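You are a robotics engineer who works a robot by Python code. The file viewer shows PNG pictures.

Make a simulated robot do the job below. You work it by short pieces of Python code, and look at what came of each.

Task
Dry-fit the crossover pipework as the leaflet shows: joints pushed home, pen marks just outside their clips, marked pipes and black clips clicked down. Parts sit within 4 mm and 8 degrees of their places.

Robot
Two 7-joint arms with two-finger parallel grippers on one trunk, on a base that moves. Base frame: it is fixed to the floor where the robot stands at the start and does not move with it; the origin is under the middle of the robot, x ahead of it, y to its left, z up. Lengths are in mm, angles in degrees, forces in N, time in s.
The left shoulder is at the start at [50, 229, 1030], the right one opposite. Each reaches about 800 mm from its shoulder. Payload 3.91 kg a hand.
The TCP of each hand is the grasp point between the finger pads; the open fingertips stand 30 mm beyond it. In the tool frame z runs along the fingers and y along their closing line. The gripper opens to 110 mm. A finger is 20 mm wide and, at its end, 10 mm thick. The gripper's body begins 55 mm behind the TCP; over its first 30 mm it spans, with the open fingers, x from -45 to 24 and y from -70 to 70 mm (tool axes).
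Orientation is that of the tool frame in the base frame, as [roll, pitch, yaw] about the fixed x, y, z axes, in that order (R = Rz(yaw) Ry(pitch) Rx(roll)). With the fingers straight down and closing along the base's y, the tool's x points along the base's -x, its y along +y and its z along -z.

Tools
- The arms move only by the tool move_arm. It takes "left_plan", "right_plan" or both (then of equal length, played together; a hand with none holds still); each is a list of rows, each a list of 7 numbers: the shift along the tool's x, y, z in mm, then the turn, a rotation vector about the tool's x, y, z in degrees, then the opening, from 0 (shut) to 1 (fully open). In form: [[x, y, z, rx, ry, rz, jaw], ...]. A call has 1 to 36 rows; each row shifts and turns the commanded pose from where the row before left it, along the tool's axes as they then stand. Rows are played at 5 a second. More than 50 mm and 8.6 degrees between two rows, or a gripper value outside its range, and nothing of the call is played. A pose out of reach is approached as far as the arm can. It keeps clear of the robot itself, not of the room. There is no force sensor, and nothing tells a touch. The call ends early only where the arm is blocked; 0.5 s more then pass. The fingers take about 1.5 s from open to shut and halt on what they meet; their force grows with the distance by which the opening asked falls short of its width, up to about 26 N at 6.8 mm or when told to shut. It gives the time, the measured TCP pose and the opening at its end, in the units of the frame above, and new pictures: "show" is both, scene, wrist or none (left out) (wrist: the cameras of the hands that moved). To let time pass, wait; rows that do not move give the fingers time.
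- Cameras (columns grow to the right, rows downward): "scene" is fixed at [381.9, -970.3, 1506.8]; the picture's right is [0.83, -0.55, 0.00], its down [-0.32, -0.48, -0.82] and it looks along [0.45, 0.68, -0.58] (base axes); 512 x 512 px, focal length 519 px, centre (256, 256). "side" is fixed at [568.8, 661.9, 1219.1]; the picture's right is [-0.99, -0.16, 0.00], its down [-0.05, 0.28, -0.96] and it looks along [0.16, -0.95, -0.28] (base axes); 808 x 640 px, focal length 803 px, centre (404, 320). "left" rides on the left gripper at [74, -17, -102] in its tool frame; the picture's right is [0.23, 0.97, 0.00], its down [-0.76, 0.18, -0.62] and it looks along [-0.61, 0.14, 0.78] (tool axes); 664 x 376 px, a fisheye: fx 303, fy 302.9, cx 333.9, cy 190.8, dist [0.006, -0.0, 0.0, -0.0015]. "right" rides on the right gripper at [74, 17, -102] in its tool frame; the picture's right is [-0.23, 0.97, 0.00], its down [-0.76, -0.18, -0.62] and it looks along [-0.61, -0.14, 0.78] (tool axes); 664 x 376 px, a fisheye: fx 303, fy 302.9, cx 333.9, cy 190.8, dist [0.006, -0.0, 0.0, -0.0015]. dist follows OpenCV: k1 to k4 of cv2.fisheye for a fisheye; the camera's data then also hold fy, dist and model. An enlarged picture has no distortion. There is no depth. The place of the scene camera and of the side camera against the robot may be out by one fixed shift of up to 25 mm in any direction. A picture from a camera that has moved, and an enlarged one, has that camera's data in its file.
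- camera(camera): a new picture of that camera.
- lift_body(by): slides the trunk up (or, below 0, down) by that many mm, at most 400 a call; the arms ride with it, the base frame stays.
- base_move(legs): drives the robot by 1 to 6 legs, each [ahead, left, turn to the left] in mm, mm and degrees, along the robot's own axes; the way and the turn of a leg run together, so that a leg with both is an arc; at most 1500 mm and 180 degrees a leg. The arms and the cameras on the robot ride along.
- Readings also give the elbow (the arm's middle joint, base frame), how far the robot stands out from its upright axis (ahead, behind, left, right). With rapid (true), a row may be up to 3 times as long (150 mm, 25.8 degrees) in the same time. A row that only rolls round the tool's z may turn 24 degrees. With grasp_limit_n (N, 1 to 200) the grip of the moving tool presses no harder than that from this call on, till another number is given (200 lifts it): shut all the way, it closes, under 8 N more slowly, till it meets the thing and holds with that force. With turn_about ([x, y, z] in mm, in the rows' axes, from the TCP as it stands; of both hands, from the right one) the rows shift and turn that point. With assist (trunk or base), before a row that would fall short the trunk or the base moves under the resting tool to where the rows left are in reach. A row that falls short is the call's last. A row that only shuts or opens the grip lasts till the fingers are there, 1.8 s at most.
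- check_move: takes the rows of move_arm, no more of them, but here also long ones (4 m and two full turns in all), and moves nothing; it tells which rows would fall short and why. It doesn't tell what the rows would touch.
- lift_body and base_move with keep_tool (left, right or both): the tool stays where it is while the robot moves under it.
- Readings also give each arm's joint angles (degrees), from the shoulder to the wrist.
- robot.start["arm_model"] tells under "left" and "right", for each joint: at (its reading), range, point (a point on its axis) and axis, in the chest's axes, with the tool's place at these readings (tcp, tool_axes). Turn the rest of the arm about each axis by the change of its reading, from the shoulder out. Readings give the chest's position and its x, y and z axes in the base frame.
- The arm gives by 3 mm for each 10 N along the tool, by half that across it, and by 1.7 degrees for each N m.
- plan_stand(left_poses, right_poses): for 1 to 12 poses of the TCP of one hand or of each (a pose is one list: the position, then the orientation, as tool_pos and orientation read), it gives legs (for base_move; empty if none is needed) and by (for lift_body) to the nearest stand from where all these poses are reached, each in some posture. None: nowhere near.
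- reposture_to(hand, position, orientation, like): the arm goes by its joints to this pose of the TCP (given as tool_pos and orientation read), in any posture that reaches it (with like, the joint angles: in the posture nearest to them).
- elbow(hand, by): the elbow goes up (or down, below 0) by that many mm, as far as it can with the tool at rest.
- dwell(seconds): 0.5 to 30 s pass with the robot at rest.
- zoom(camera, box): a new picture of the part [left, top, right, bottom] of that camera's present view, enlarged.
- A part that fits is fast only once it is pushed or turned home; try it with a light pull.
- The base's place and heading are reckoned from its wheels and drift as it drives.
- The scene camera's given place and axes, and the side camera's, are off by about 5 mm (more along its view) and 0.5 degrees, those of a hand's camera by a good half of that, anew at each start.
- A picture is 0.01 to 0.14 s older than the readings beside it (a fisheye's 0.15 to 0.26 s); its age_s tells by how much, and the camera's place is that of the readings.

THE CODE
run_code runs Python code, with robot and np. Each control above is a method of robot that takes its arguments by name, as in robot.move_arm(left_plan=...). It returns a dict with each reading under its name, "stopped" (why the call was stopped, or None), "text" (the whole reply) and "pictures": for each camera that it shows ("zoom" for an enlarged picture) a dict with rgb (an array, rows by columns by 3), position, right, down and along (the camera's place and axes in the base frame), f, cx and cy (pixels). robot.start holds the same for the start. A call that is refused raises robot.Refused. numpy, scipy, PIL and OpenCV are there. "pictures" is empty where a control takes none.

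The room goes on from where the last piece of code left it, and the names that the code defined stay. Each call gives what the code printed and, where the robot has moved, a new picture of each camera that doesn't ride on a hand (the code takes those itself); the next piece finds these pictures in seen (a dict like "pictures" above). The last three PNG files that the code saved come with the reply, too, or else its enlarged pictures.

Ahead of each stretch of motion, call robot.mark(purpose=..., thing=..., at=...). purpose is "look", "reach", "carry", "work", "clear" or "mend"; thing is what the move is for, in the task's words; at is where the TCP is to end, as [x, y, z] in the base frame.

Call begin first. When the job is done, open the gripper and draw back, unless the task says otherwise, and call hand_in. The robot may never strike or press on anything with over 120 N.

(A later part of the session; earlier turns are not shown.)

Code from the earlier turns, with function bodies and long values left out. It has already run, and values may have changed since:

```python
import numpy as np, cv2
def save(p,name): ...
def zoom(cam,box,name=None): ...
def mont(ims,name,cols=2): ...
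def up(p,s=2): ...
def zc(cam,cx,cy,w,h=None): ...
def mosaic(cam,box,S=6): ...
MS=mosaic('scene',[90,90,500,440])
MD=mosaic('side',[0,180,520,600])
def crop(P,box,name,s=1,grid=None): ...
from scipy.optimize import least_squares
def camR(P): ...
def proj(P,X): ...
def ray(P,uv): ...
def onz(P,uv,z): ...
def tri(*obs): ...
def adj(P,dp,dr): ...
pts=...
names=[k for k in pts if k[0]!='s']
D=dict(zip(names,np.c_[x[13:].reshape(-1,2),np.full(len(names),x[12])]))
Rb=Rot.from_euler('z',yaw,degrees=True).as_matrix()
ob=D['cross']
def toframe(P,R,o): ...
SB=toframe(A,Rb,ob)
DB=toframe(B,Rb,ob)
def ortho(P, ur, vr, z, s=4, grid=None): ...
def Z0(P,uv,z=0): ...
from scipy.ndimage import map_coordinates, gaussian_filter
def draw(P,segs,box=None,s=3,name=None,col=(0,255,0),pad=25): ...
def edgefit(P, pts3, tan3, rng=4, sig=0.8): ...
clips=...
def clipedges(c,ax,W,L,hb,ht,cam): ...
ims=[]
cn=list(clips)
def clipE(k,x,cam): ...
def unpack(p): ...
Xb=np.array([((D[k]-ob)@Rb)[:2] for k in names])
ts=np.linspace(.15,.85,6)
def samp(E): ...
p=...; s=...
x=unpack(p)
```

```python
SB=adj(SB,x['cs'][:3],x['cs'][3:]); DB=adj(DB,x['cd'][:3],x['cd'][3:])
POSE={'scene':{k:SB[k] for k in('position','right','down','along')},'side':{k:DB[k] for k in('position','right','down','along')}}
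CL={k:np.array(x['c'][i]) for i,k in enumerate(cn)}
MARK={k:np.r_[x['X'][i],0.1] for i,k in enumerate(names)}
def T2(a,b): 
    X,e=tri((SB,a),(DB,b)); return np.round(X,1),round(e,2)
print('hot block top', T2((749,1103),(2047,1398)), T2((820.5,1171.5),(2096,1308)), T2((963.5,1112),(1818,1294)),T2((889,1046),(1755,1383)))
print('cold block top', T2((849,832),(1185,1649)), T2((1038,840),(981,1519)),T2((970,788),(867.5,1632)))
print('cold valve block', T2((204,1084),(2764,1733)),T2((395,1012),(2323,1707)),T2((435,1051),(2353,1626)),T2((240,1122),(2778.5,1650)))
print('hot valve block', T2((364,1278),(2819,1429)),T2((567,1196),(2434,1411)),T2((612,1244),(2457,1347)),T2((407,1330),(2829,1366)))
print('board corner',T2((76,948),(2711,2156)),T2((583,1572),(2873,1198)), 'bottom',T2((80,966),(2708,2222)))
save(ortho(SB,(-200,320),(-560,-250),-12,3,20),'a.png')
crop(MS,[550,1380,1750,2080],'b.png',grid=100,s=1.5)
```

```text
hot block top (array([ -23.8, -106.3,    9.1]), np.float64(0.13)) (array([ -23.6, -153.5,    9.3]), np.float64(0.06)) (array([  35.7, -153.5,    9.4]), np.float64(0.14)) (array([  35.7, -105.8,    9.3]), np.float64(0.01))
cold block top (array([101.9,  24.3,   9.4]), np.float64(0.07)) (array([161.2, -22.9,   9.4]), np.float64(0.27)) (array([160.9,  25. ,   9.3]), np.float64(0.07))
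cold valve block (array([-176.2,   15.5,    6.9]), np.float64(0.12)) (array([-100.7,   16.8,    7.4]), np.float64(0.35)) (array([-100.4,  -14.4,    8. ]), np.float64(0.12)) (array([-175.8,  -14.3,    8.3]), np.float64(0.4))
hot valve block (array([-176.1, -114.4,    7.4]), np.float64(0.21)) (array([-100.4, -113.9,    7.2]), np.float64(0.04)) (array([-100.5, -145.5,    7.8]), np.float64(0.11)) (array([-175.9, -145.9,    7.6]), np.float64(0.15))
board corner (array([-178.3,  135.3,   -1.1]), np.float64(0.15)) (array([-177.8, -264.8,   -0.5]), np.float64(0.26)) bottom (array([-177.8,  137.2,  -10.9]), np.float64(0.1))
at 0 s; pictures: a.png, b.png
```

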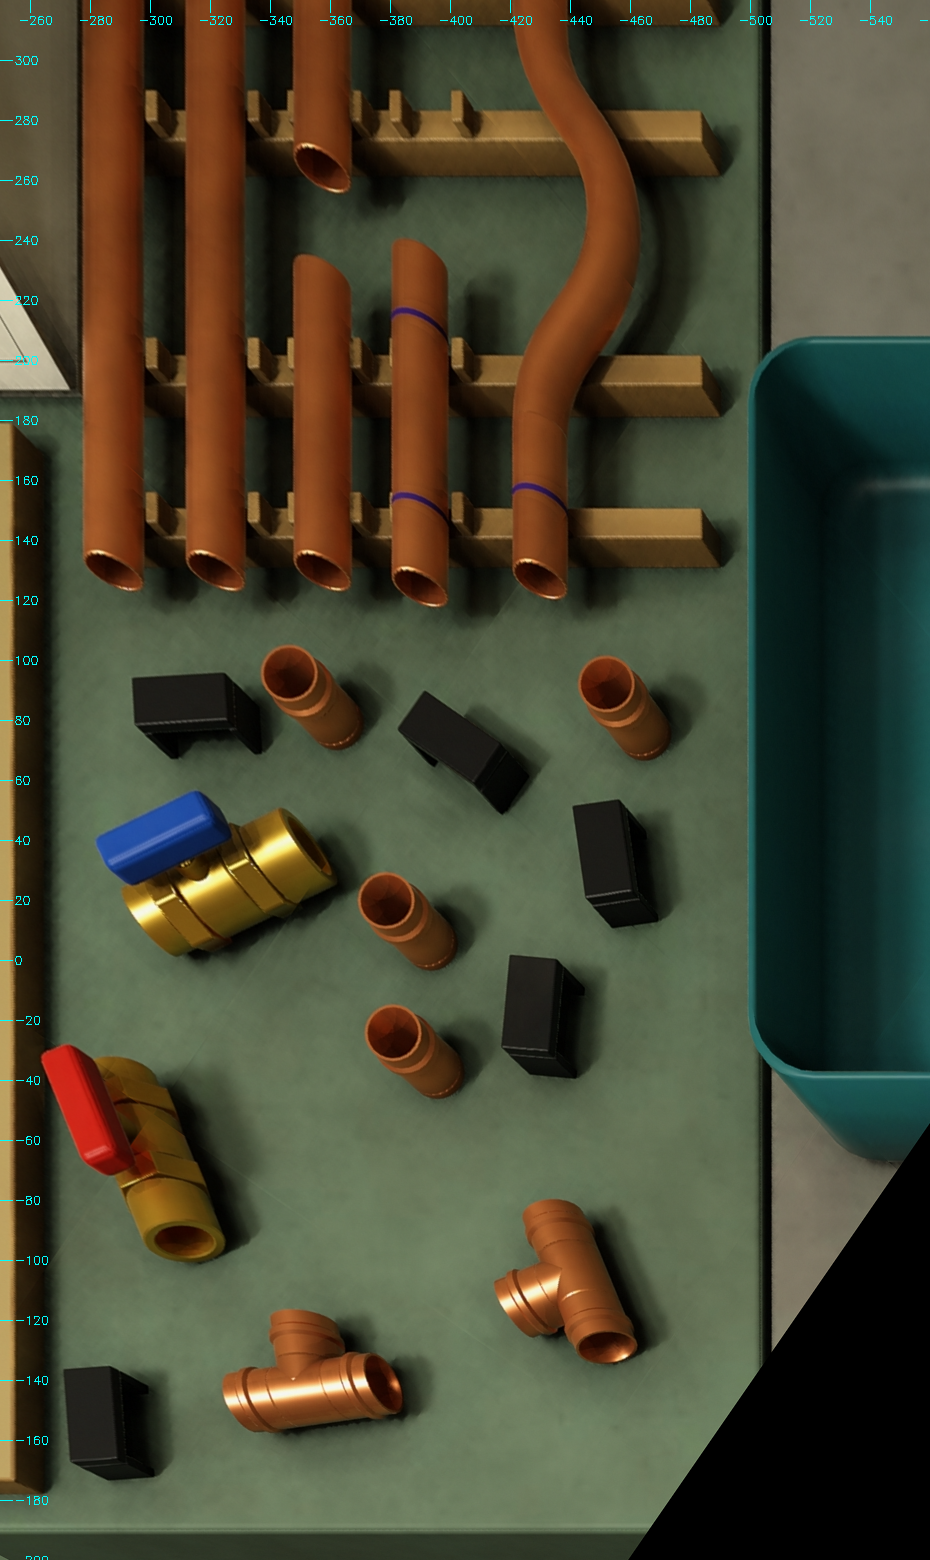

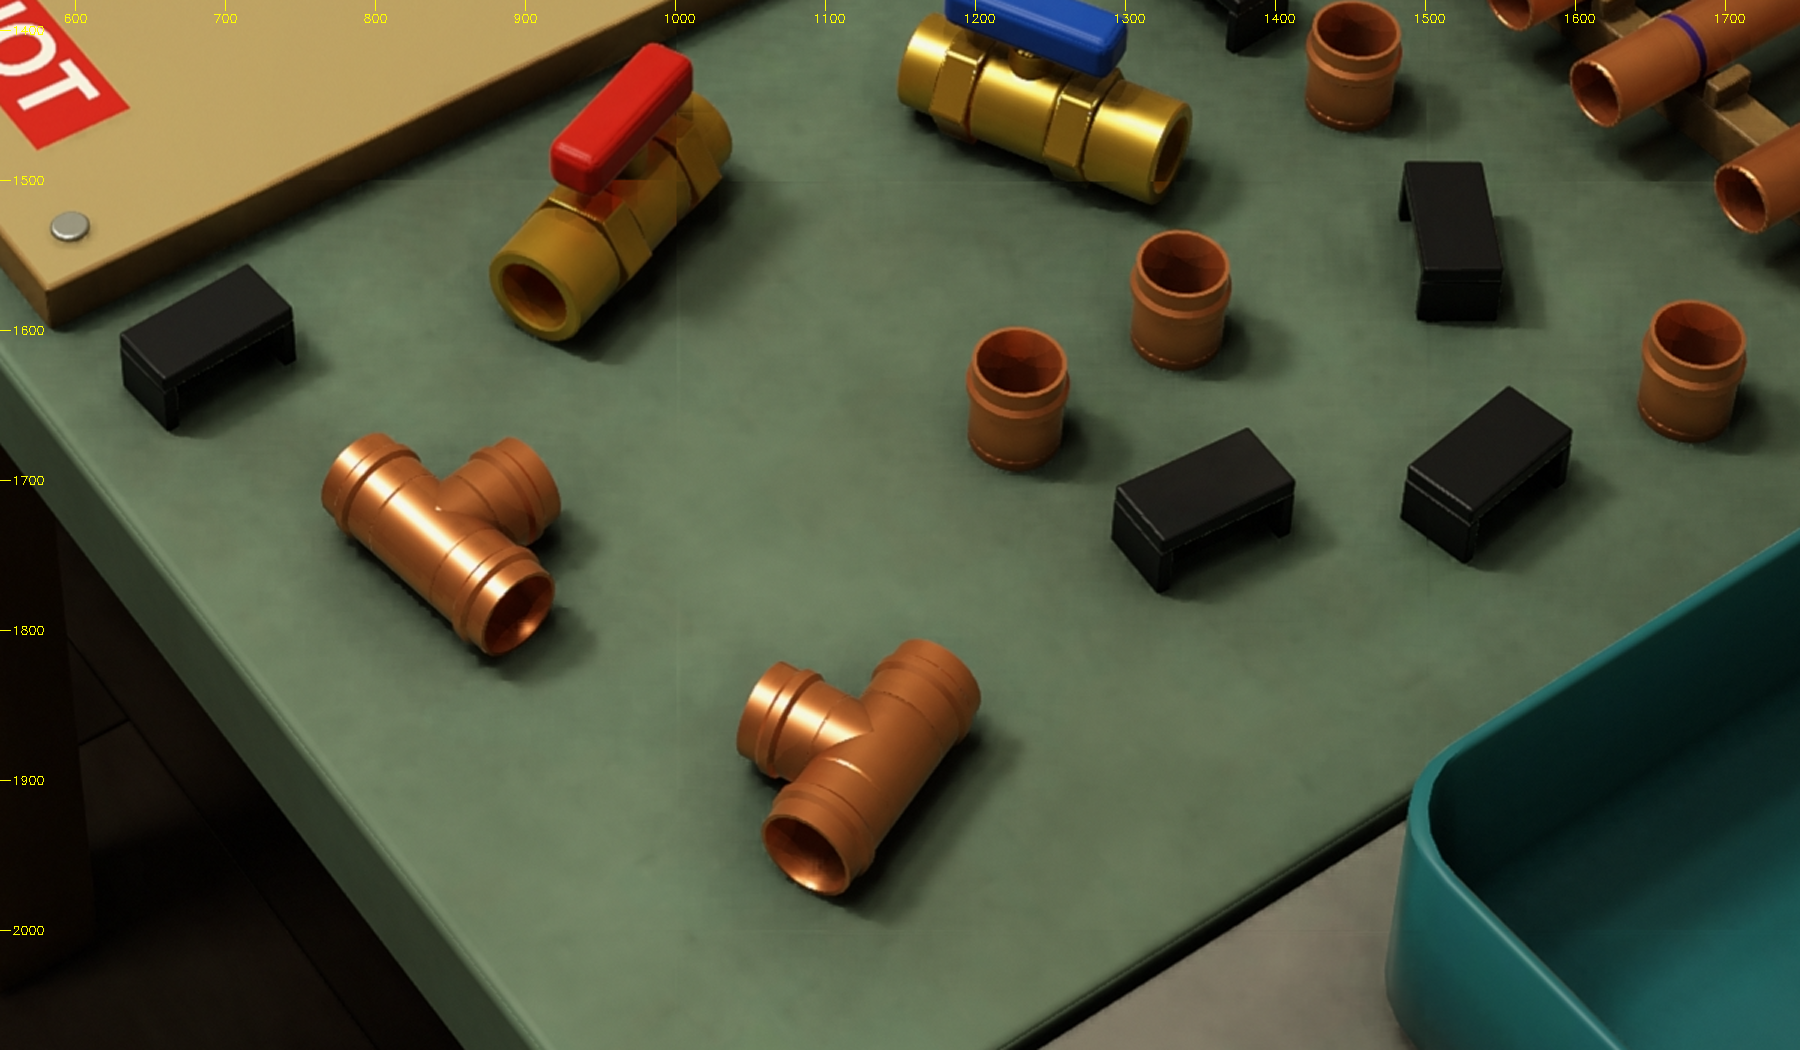

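```python
G=mosaic('side',[660,0,808,260],S=6)
GB=dict(G); GB.update(POSE['side'])
crop(G,[0,0,888,1560],'a.png',grid=100)
print('pipe front ends')
for nm,a,b in [('L1',(1413,1263),(1674,1057)),('L2',(1481,1318),(1714,1013)),('S1',(1555,1377),(1753,971)),('M',(1614,1442),(1807,934)),('X',(1710,1512),(1837,891)),('S2',(1840,1228),(1266,945))]:
    print(nm,T2(a,b))
crop(MS,[1380,1000,2260,1560],'b.png',s=2,grid=50)
crop(MD,[1150,800,1880,1160],'c.png',s=2.5,grid=50)
```

```text
pipe front ends
L1 (array([ 113.1, -303.7,    7.5]), np.float64(0.0))
L2 (array([ 113. , -337.1,    7.6]), np.float64(0.06))
S1 (array([ 113.1, -371.6,    7.6]), np.float64(0.05))
M (array([ 107.7, -403.7,    7.6]), np.float64(0.07))
X (array([ 110.1, -442.2,    7.5]), np.float64(0.07))
S2 (array([ 242.8, -372.1,    9. ]), np.float64(0.48))
at 0 s; pictures: a.png, b.png, c.png
```

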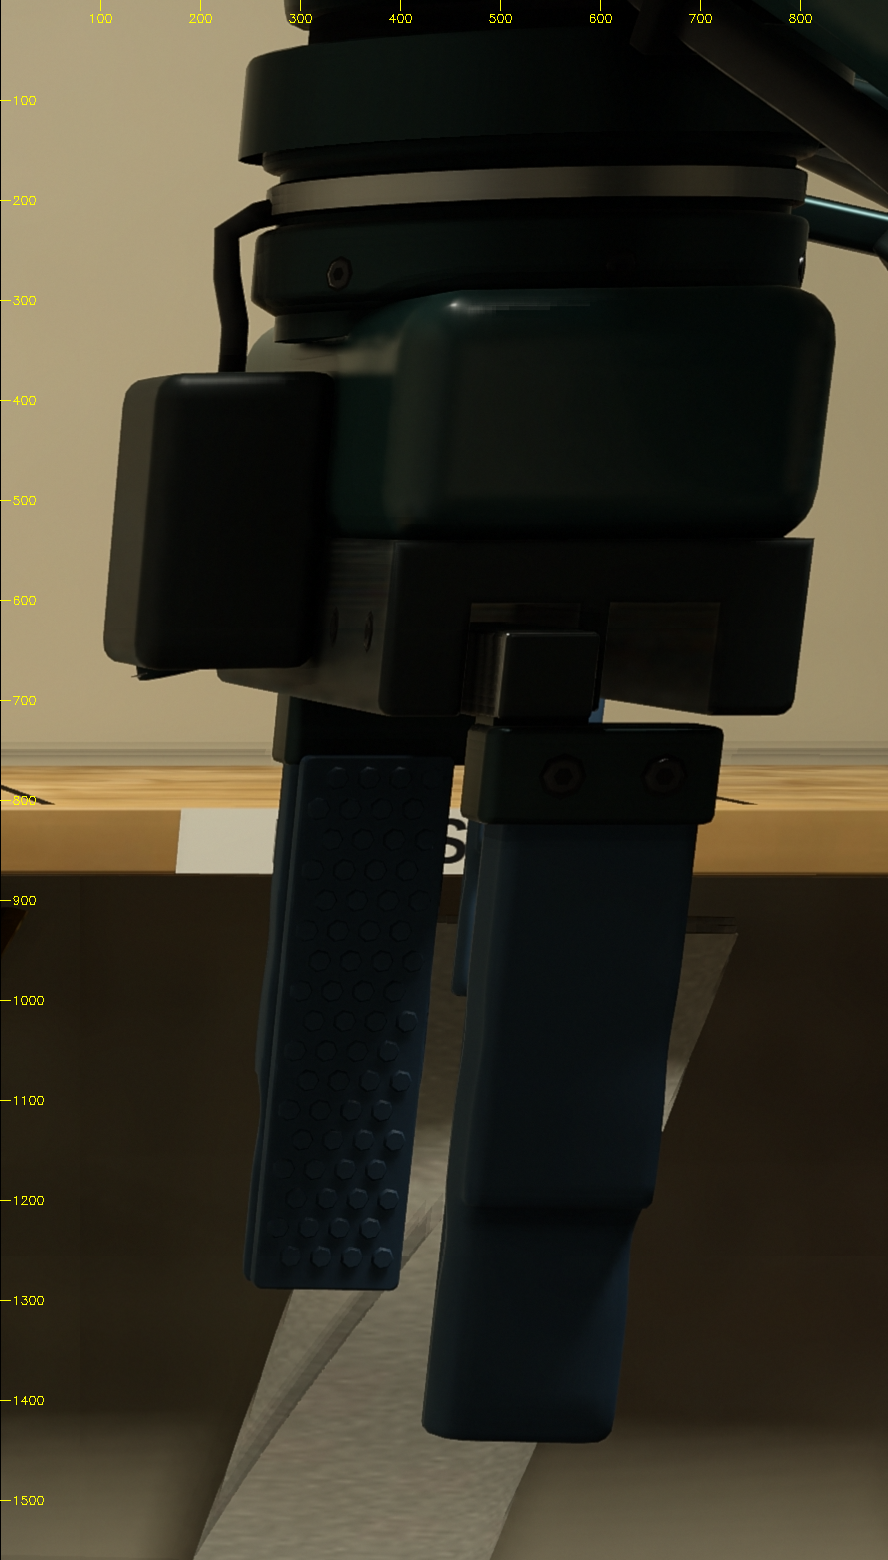

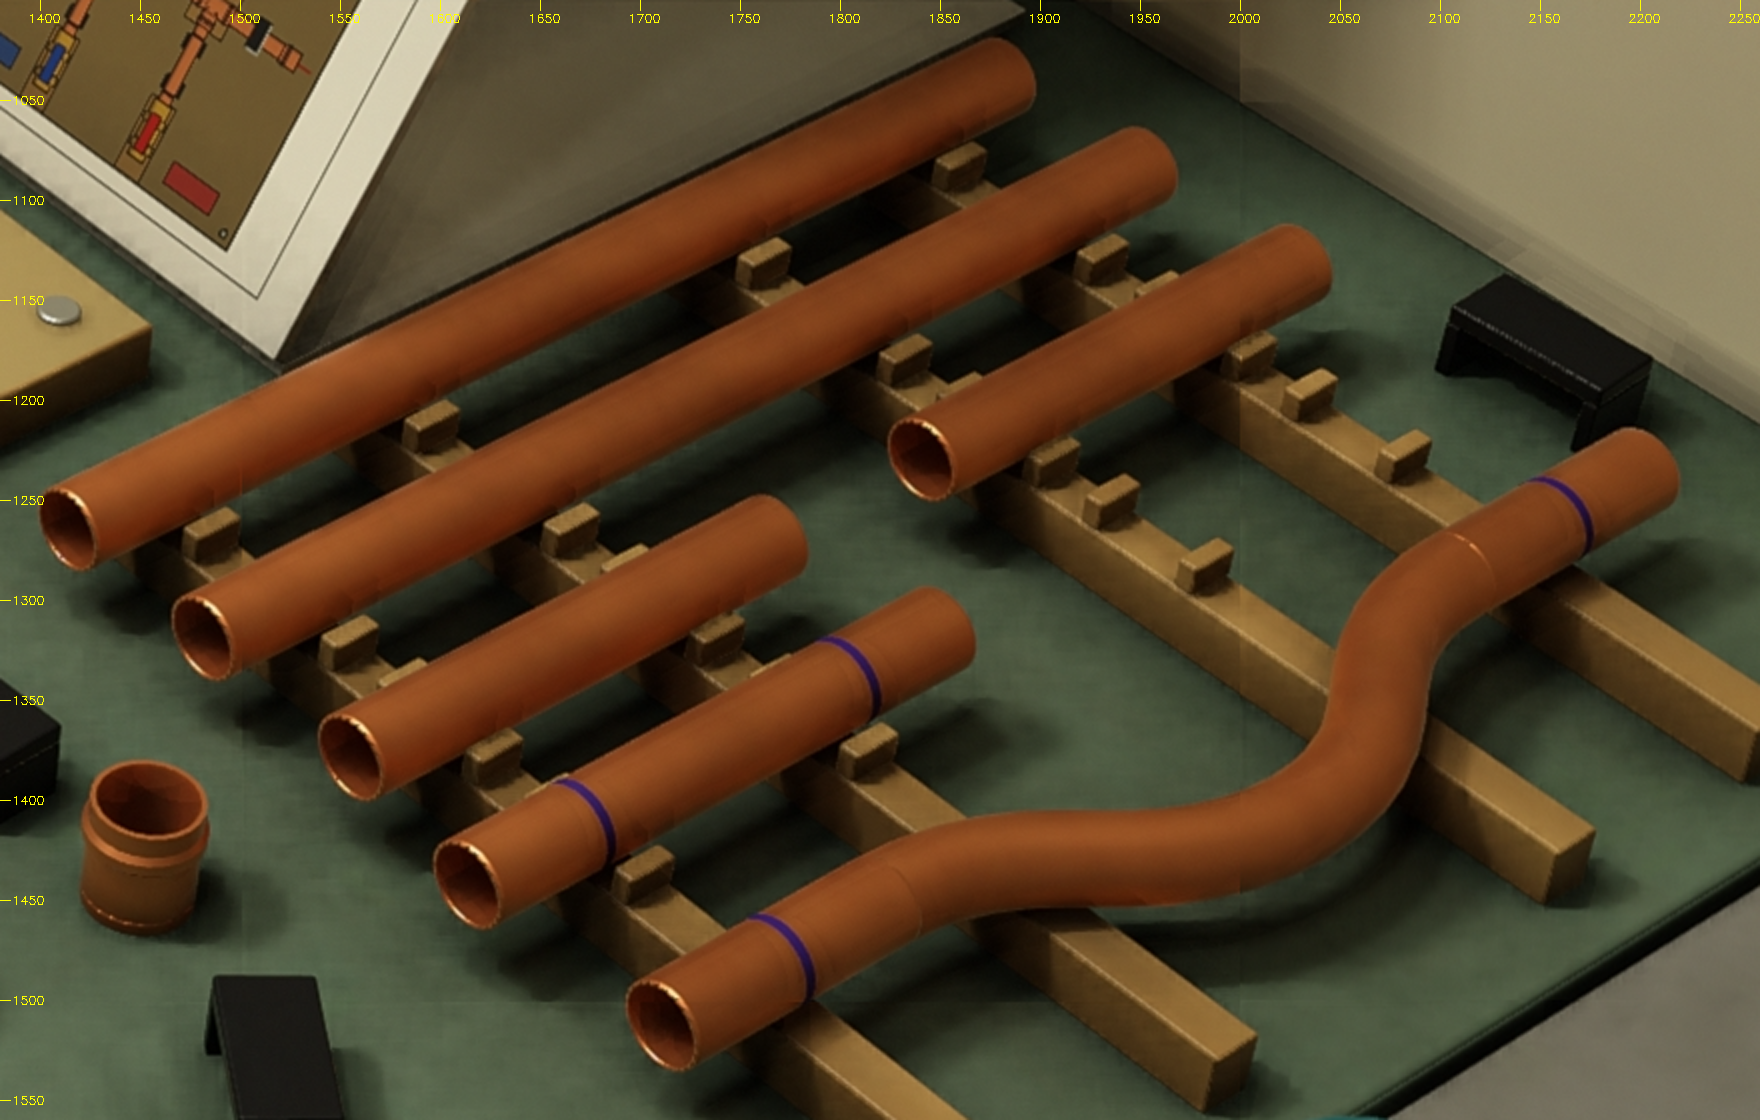

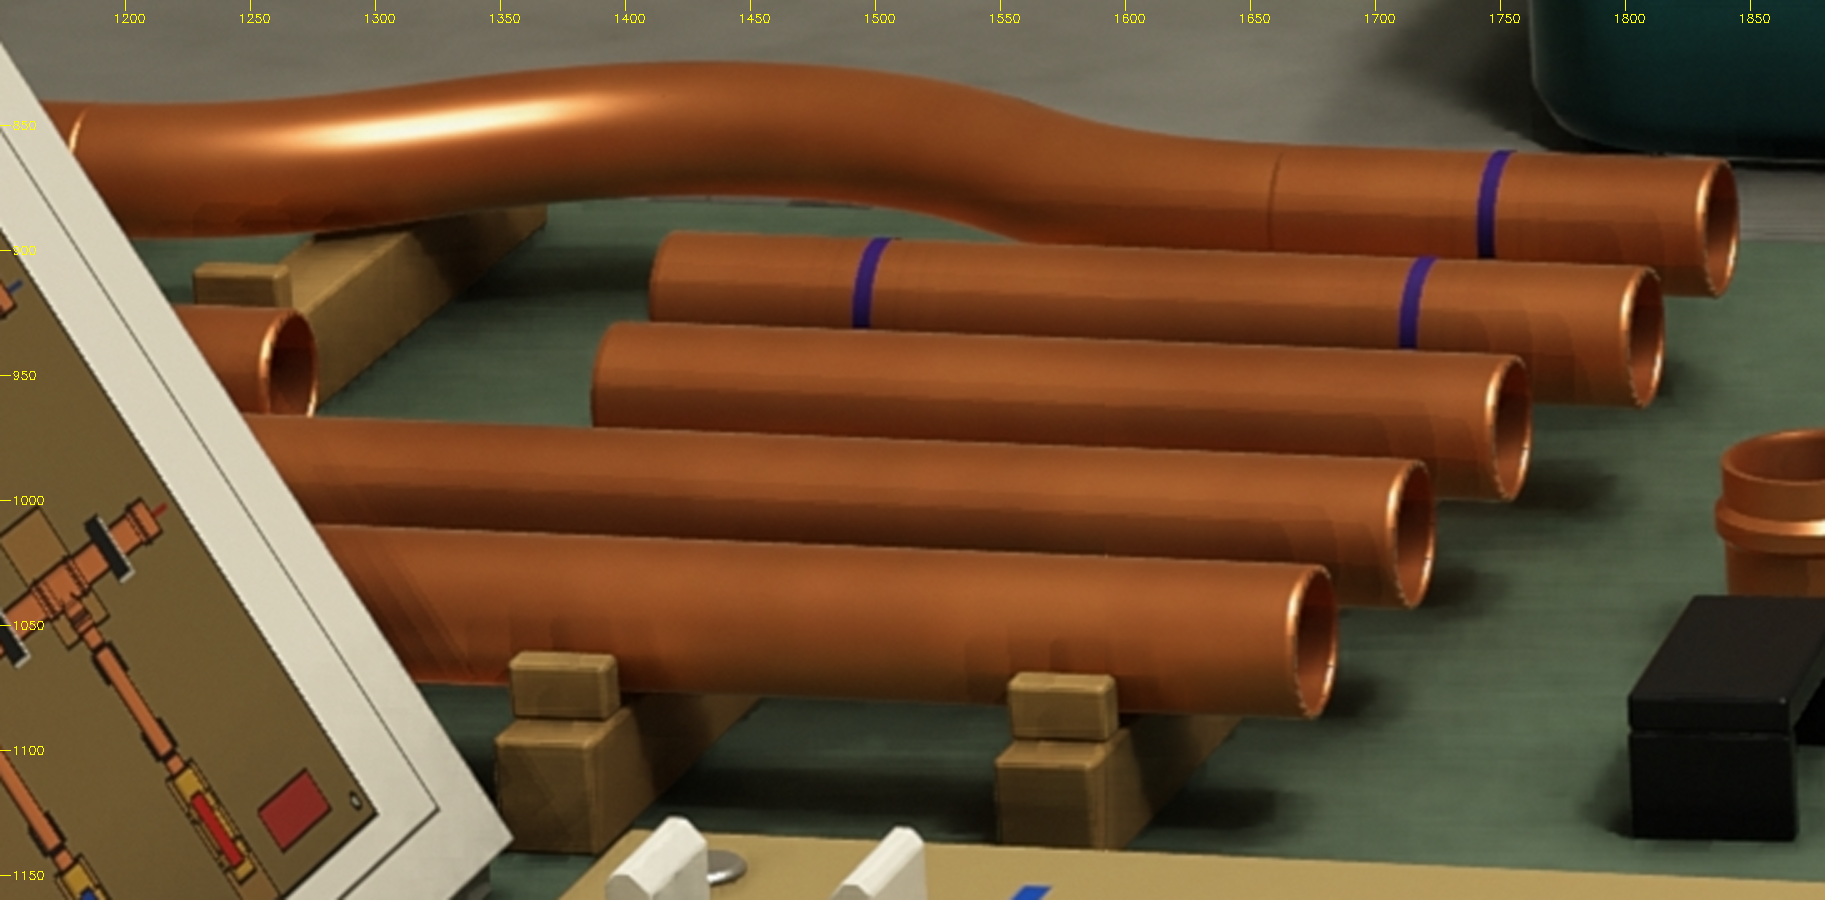

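```python
def unit(v): v=np.asarray(v,float); return v/np.linalg.norm(v)
def circ(c,a,r,n=40):
    a=unit(a); e1=unit(np.cross(a,[0,0,1] if abs(a[2])<.9 else [1,0,0])); e2=np.cross(a,e1)
    t=np.linspace(0,2*np.pi,n+1); return np.asarray(c,float)+r*(np.cos(t)[:,None]*e1+np.sin(t)[:,None]*e2)
def sil(P,line,r):
    line=np.asarray(line,float); t=np.gradient(line,axis=0); n=np.cross(t,line-P['position']); n/=np.linalg.norm(n,axis=1,keepdims=True)
    return [line+r*n,line-r*n]
def cyl(P,p0,p1,r,marks=()):
    p0=np.array(p0,float);p1=np.array(p1,float);a=unit(p1-p0)
    return sil(P,np.linspace(p0,p1,8),r)+[circ(p0,a,r),circ(p1,a,r)]+[circ(p0+a*m,a,r) for m in marks]
def xline(Lx,H,hw,n=41):
    s=np.linspace(-Lx/2,Lx/2,n); b=np.where(abs(s)<hw,H*.5*(1+np.cos(np.pi*s/hw)),0); return s,b
segs=[]
for v,u0,u1,m in [(-303.7,113.1,338,()),(-337.1,113,338,()),(-371.6,113.1,208,()),(-372,243.5,338,()),(-403.7,107.7,213,(22,83))]:
    segs+=cyl(SB,(u0,v,7.5),(u1,v,7.5),7.5,m)
s_,b_=xline(230,24,64); ln=np.c_[110.1+115+s_,-442.2-b_,np.full(len(s_),7.5)]
segs+=sil(SB,ln,7.5)+[circ(ln[0],(1,0,0),7.5),circ(ln[-1],(1,0,0),7.5),circ(ln[0]+[22,0,0],(1,0,0),7.5),circ(ln[-1]-[22,0,0],(1,0,0),7.5)]
draw(SB,segs,[1380,1000,2260,1560],2,'a.png');
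```

```text
at 0 s; pictures: a.png
```

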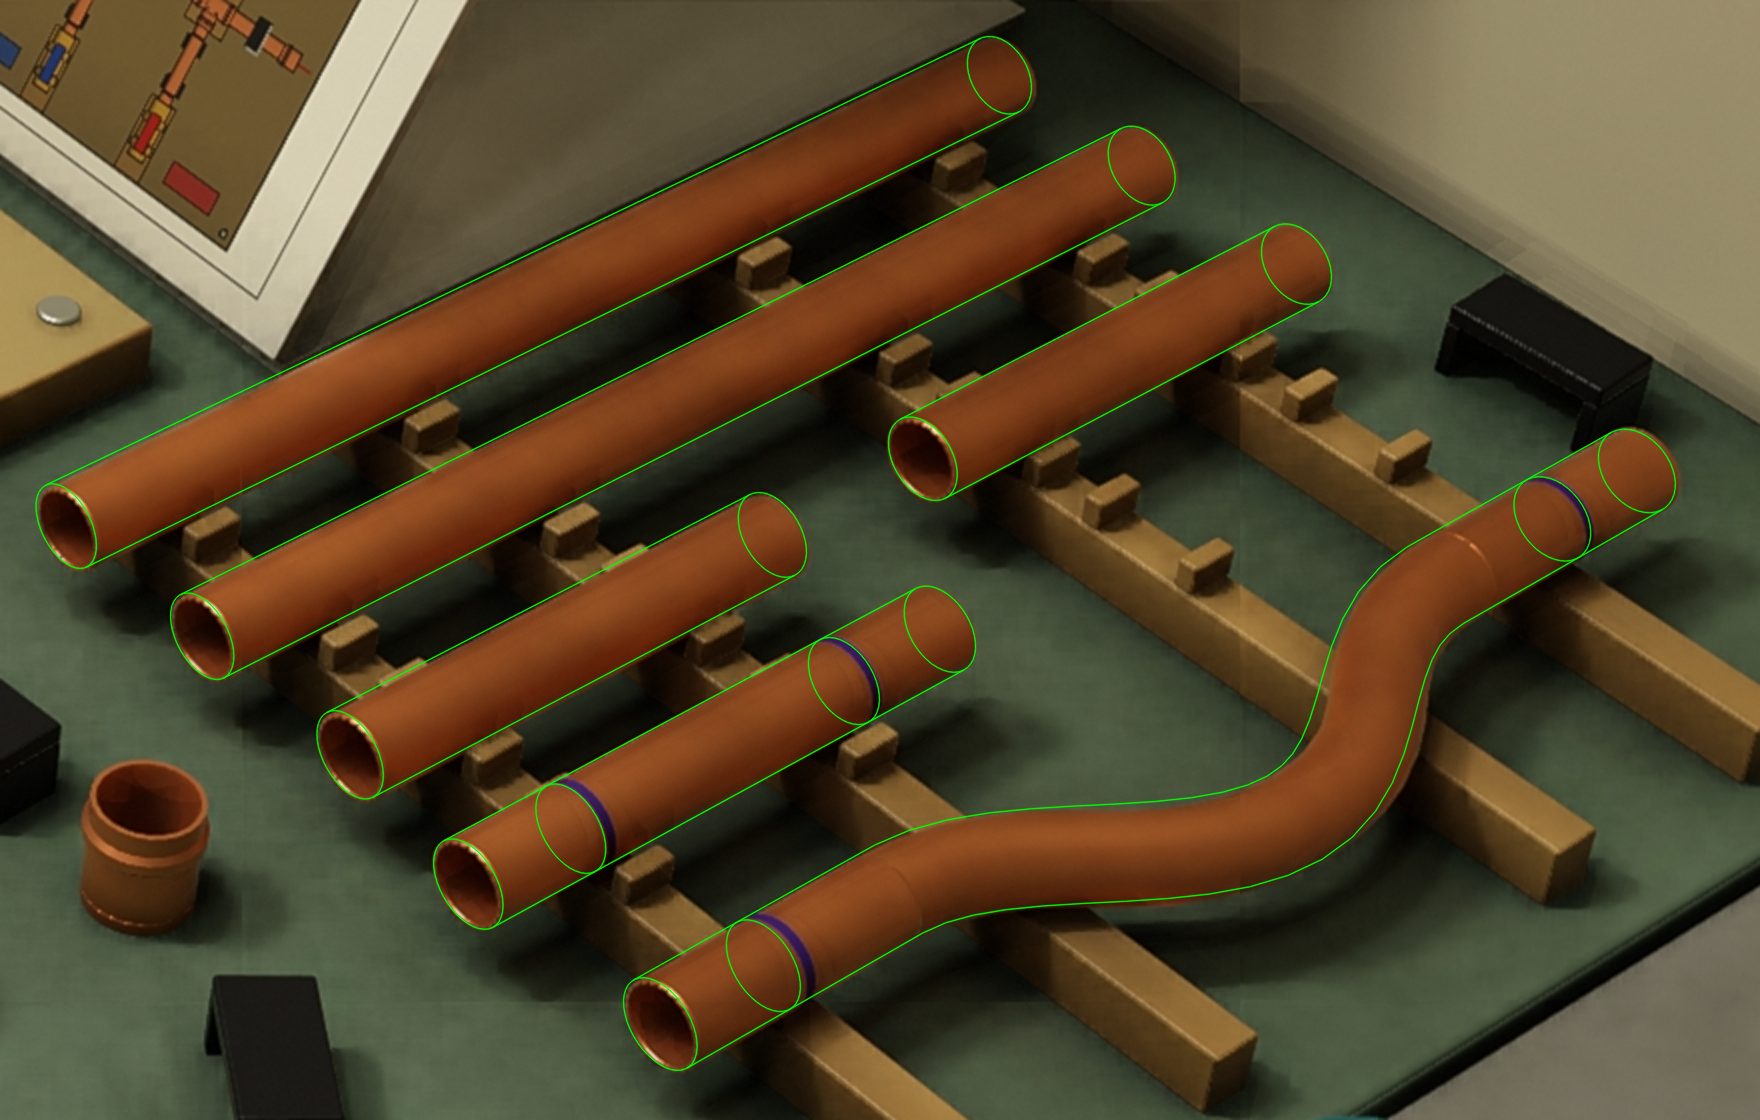

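```python
def dens(pl,n=None):
    pl=np.asarray(pl,float)
    if len(pl)==2: 
        t=np.linspace(.12,.88,n or 7)[:,None]; return pl[0]*(1-t)+pl[1]*t, np.repeat([unit(pl[1]-pl[0])],len(t),0)
    T=np.gradient(pl,axis=0); return pl,T/(np.linalg.norm(T,axis=1,keepdims=True)+1e-9)
def fitmodel(fn,p0,cams,prior=None,rngs=(4,3,2,2),gmin=4,verbose=True,mask=None):
    p=np.array(p0,float); p0=p.copy()
    def pts(p,P):
        d=[dens(pl) for pl in fn(p,P) if len(pl)>1]; return np.concatenate([a for a,b in d]),np.concatenate([b for a,b in d])
    for rng in rngs:
        M=[]
        for P in cams:
            X,T=pts(p,P); m,n,g=edgefit(P,X,T,rng=rng)
            H,W=P['rgb'].shape[:2]; ok=(g>gmin)&(m[:,0]>2)&(m[:,1]>2)&(m[:,0]<W-2)&(m[:,1]<H-2)
            if mask is not None: ok&=mask(P,X)
            M.append((m,n,ok))
        def res(q):
            r=[((proj(P,pts(q,P)[0])-m)*n).sum(1)*ok for P,(m,n,ok) in zip(cams,M)]
            if prior is not None: r.append((q-p0)/np.array(prior)*.5)
            return np.concatenate(r)
        s=least_squares(res,p,loss='cauchy',f_scale=.6); p=s.x
    if verbose: print('fit',np.round(p,2),'med',np.round(np.median(np.abs(s.fun[s.fun!=0])),2),'n',[int(m[2].sum()) for m in M])
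    return p
def arc(P,c,a,r,side,n=12,lim=75):
    # half of a rim: side=+1 the half facing the camera, -1 the far half
    c=np.asarray(c,float); a=unit(a); d=P['position']-c; e1=unit(d-a*(d@a))*side; e2=np.cross(a,e1); t=np.radians(np.linspace(-lim,lim,n))
    return c+r*(np.cos(t)[:,None]*e1+np.sin(t)[:,None]*e2)
def pipe_edges(P,p0,p1,r=7.5,ends=(1,1),t0=.05,t1=.95,n=14):
    p0=np.array(p0,float);p1=np.array(p1,float);a=unit(p1-p0)
    E=sil(P,np.linspace(p0+(p1-p0)*t0,p0+(p1-p0)*t1,n),r)
    for e,c,sg in((ends[0],p0,-1),(ends[1],p1,1)):
        if e:
            facing=(P['position']-c)@a*sg>0
            E.append(arc(P,c-a*sg*.2,a,r,-1 if facing else 1))
    return E
PIPE={}
for nm,v,u0,u1 in [('L1',-304,113.3,338.3),('L2',-337.3,113.2,338.2),('S1',-371.8,113.1,208.1),('S2',-372,243.5,338.3),('M',-403.7,107.7,213)]:
    def fn(p,P):
        if P is DB:
            if nm=='S2': return [arc(P,(p[0],p[2],p[4]),(1,0,0),7.5,-1)]
            L=p[1]-p[0]; E=pipe_edges(P,(p[0],p[2],p[4]),(p[1],p[3],p[4]),ends=(1,0),t1=min(.9,80/L))
            return [e for e in E if e[:,2].mean()>p[4]+3 or len(e)==12]
        return pipe_edges(P,(p[0],p[2],p[4]),(p[1],p[3],p[4]))
    PIPE[nm]=fitmodel(fn,[u0,u1,v,v,7.5],[SB,DB],prior=[3,3,3,3,.5]); print(nm,PIPE[nm][1]-PIPE[nm][0])
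def fnx(p,P):
    s_,b_=xline(p[1]-p[0],p[5],p[6]); ln=np.c_[(p[0]+p[1])/2+s_,np.linspace(p[2],p[3],len(s_))-b_,np.full(len(s_),p[4])]
    if P is DB: return [e[1:30] for e in sil(P,ln,7.5) if e[:,2].mean()>p[4]]+[arc(P,ln[0],(1,0,0),7.5,-1)]
    return [e[1:-1] for e in sil(P,ln,7.5)]+[arc(P,ln[0]+[.2,0,0],(1,0,0),7.5,-1),arc(P,ln[-1]-[.2,0,0],(1,0,0),7.5,1)]
PIPE['X']=fitmodel(fnx,[110.3,340.8,-442.2,-442.2,7.5,25,65],[SB,DB],prior=[3,3,3,3,.5,3,5])
def profile(P,p0,p1,off,ext=3):
    p0=np.array(p0,float);p1=np.array(p1,float);a=unit(p1-p0);L=np.linalg.norm(p1-p0)
    s=np.arange(-ext,L+ext,.1); X=p0+s[:,None]*a; d=P['position']-X; d-=np.outer(d@a,a); d/=np.linalg.norm(d,axis=1,keepdims=True)
    uv=proj(P,X+d*off)-.5; c=np.stack([map_coordinates(P['rgb'][...,i].astype(float),[uv[:,1],uv[:,0]],order=1) for i in range(3)],1); return s,c
def findmarks(P,p0,p1):
    s,c=profile(P,p0,p1,7.5); b=c[:,2]-c[:,0]*.6; m=b>(b.max()+np.median(b))/2
    idx=np.where(np.diff(m.astype(int)))[0]; return s[idx]
for nm in 'MX':
    q=PIPE[nm]
    for P in(SB,DB): print(nm,'len',round(q[1]-q[0],1),findmarks(P,(q[0],q[2],q[4]),(q[1],q[3],q[4])))
draw(SB,fnx(PIPE['X'],SB),None,2,'a.png');
```

```text
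fit [ 113.04  338.84 -304.47 -304.29    7.34] med 0.25 n [52, 26]
L1 225.79127915517262
fit [ 112.67  338.66 -337.44 -337.29    7.39] med 0.21 n [52, 26]
L2 225.98491005825056
fit [ 112.7   208.18 -372.18 -372.01    7.37] med 0.22 n [52, 25]
S1 95.47915076727479
fit [ 243.29  338.78 -371.86 -371.8     7.17] med 0.23 n [52, 8]
S2 95.49194783643529
fit [ 107.43  213.4  -403.7  -403.58    7.35] med 0.24 n [52, 26]
M 105.97386192256573
fit [ 110.14  341.49 -442.66 -442.34    7.32   24.55   65.4 ] med 0.25 n [102, 41]
M len 106.0 [ 22.4  24.6  81.6  83.8 106.1]
M len 106.0 [ 22.4  24.4  81.5  83.5 106. ]
X len 231.4 [ 22.7  24.9  78.3 123.5 145.7 146.4 206.4 208.4 231.7]
X len 231.4 [ 22.9  24.5 181.4 201.2 201.9 205.  205.8 208.2 208.8 211.  211.9 214.3 216.9 219.3 219.5]
at 0 s; pictures: a.png
```

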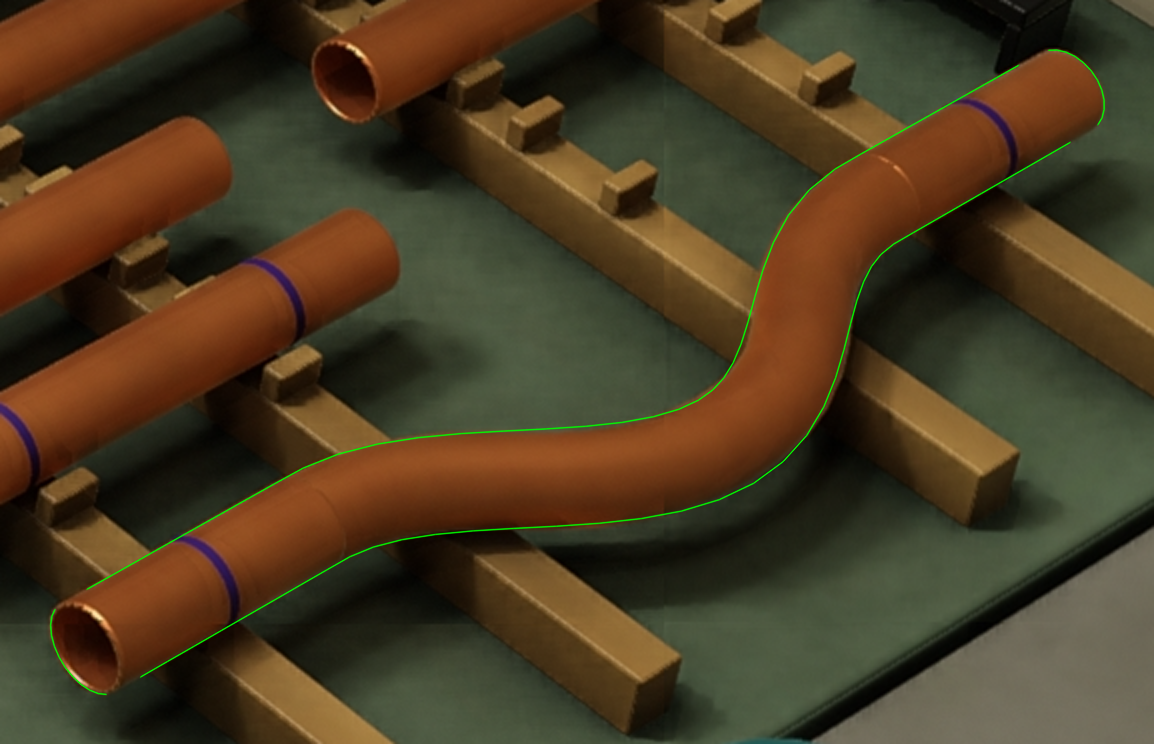

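```python
print('tee1 mouths',T2((895,1785),(2775,1040))[0], Z0(SB,(895,1785),-1.8), Z0(DB,(2781,1086),-1.8), Z0(DB,(2687,1062),-1.8))
print('tee2', Z0(SB,(1085,1949),-1.8), Z0(DB,(2690,974),-1.8))
for nm,a,b in [('cap1',(1453,1399),(1875,984)),('cap2',(1337,1554),(2185,958)),('cap3',(1229,1619),(2351,960)),('cap4',(1680,1602),(1985,868))]: print(nm,T2(a,b))
print('valve red long mouth',Z0(SB,(904,1576),0),'short',Z0(DB,(2321,1122),0)); print('blue long',Z0(SB,(1331,1483),0),'short',Z0(DB,(2118,1098),0))
crop(MD,[2550,880,2900,1210],'a.png',s=4,grid=20)
crop(MD,[1780,840,2600,1190],'b.png',s=2.3,grid=50)
save(up(zc('scene',327,264,22),2),'c.png')
```

```text
tee1 mouths [-145.5 -382.9   -3.6] [-145.05 -383.89   -1.8 ] [-151.27 -341.93   -1.8 ] [-127.06 -356.88   -1.8 ]
tee2 [-134.24 -458.02   -1.8 ] [-121.09 -426.7    -1.8 ]
cap1 (array([  78.6, -361.8,    8.7]), np.float64(0.15))
cap2 (array([   5.3, -392.8,    8.6]), np.float64(0.19))
cap3 (array([ -37.3, -395.3,    8.9]), np.float64(0.17))
cap4 (array([  74.9, -464.4,    8.8]), np.float64(0.16))
valve red long mouth [-100.17 -320.62    0.  ] short [ -46.16 -297.83    0.  ]
blue long [  29.48 -362.28    0.  ] short [   4.99 -308.62    0.  ]
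at 0 s; pictures: a.png, b.png, c.png
```

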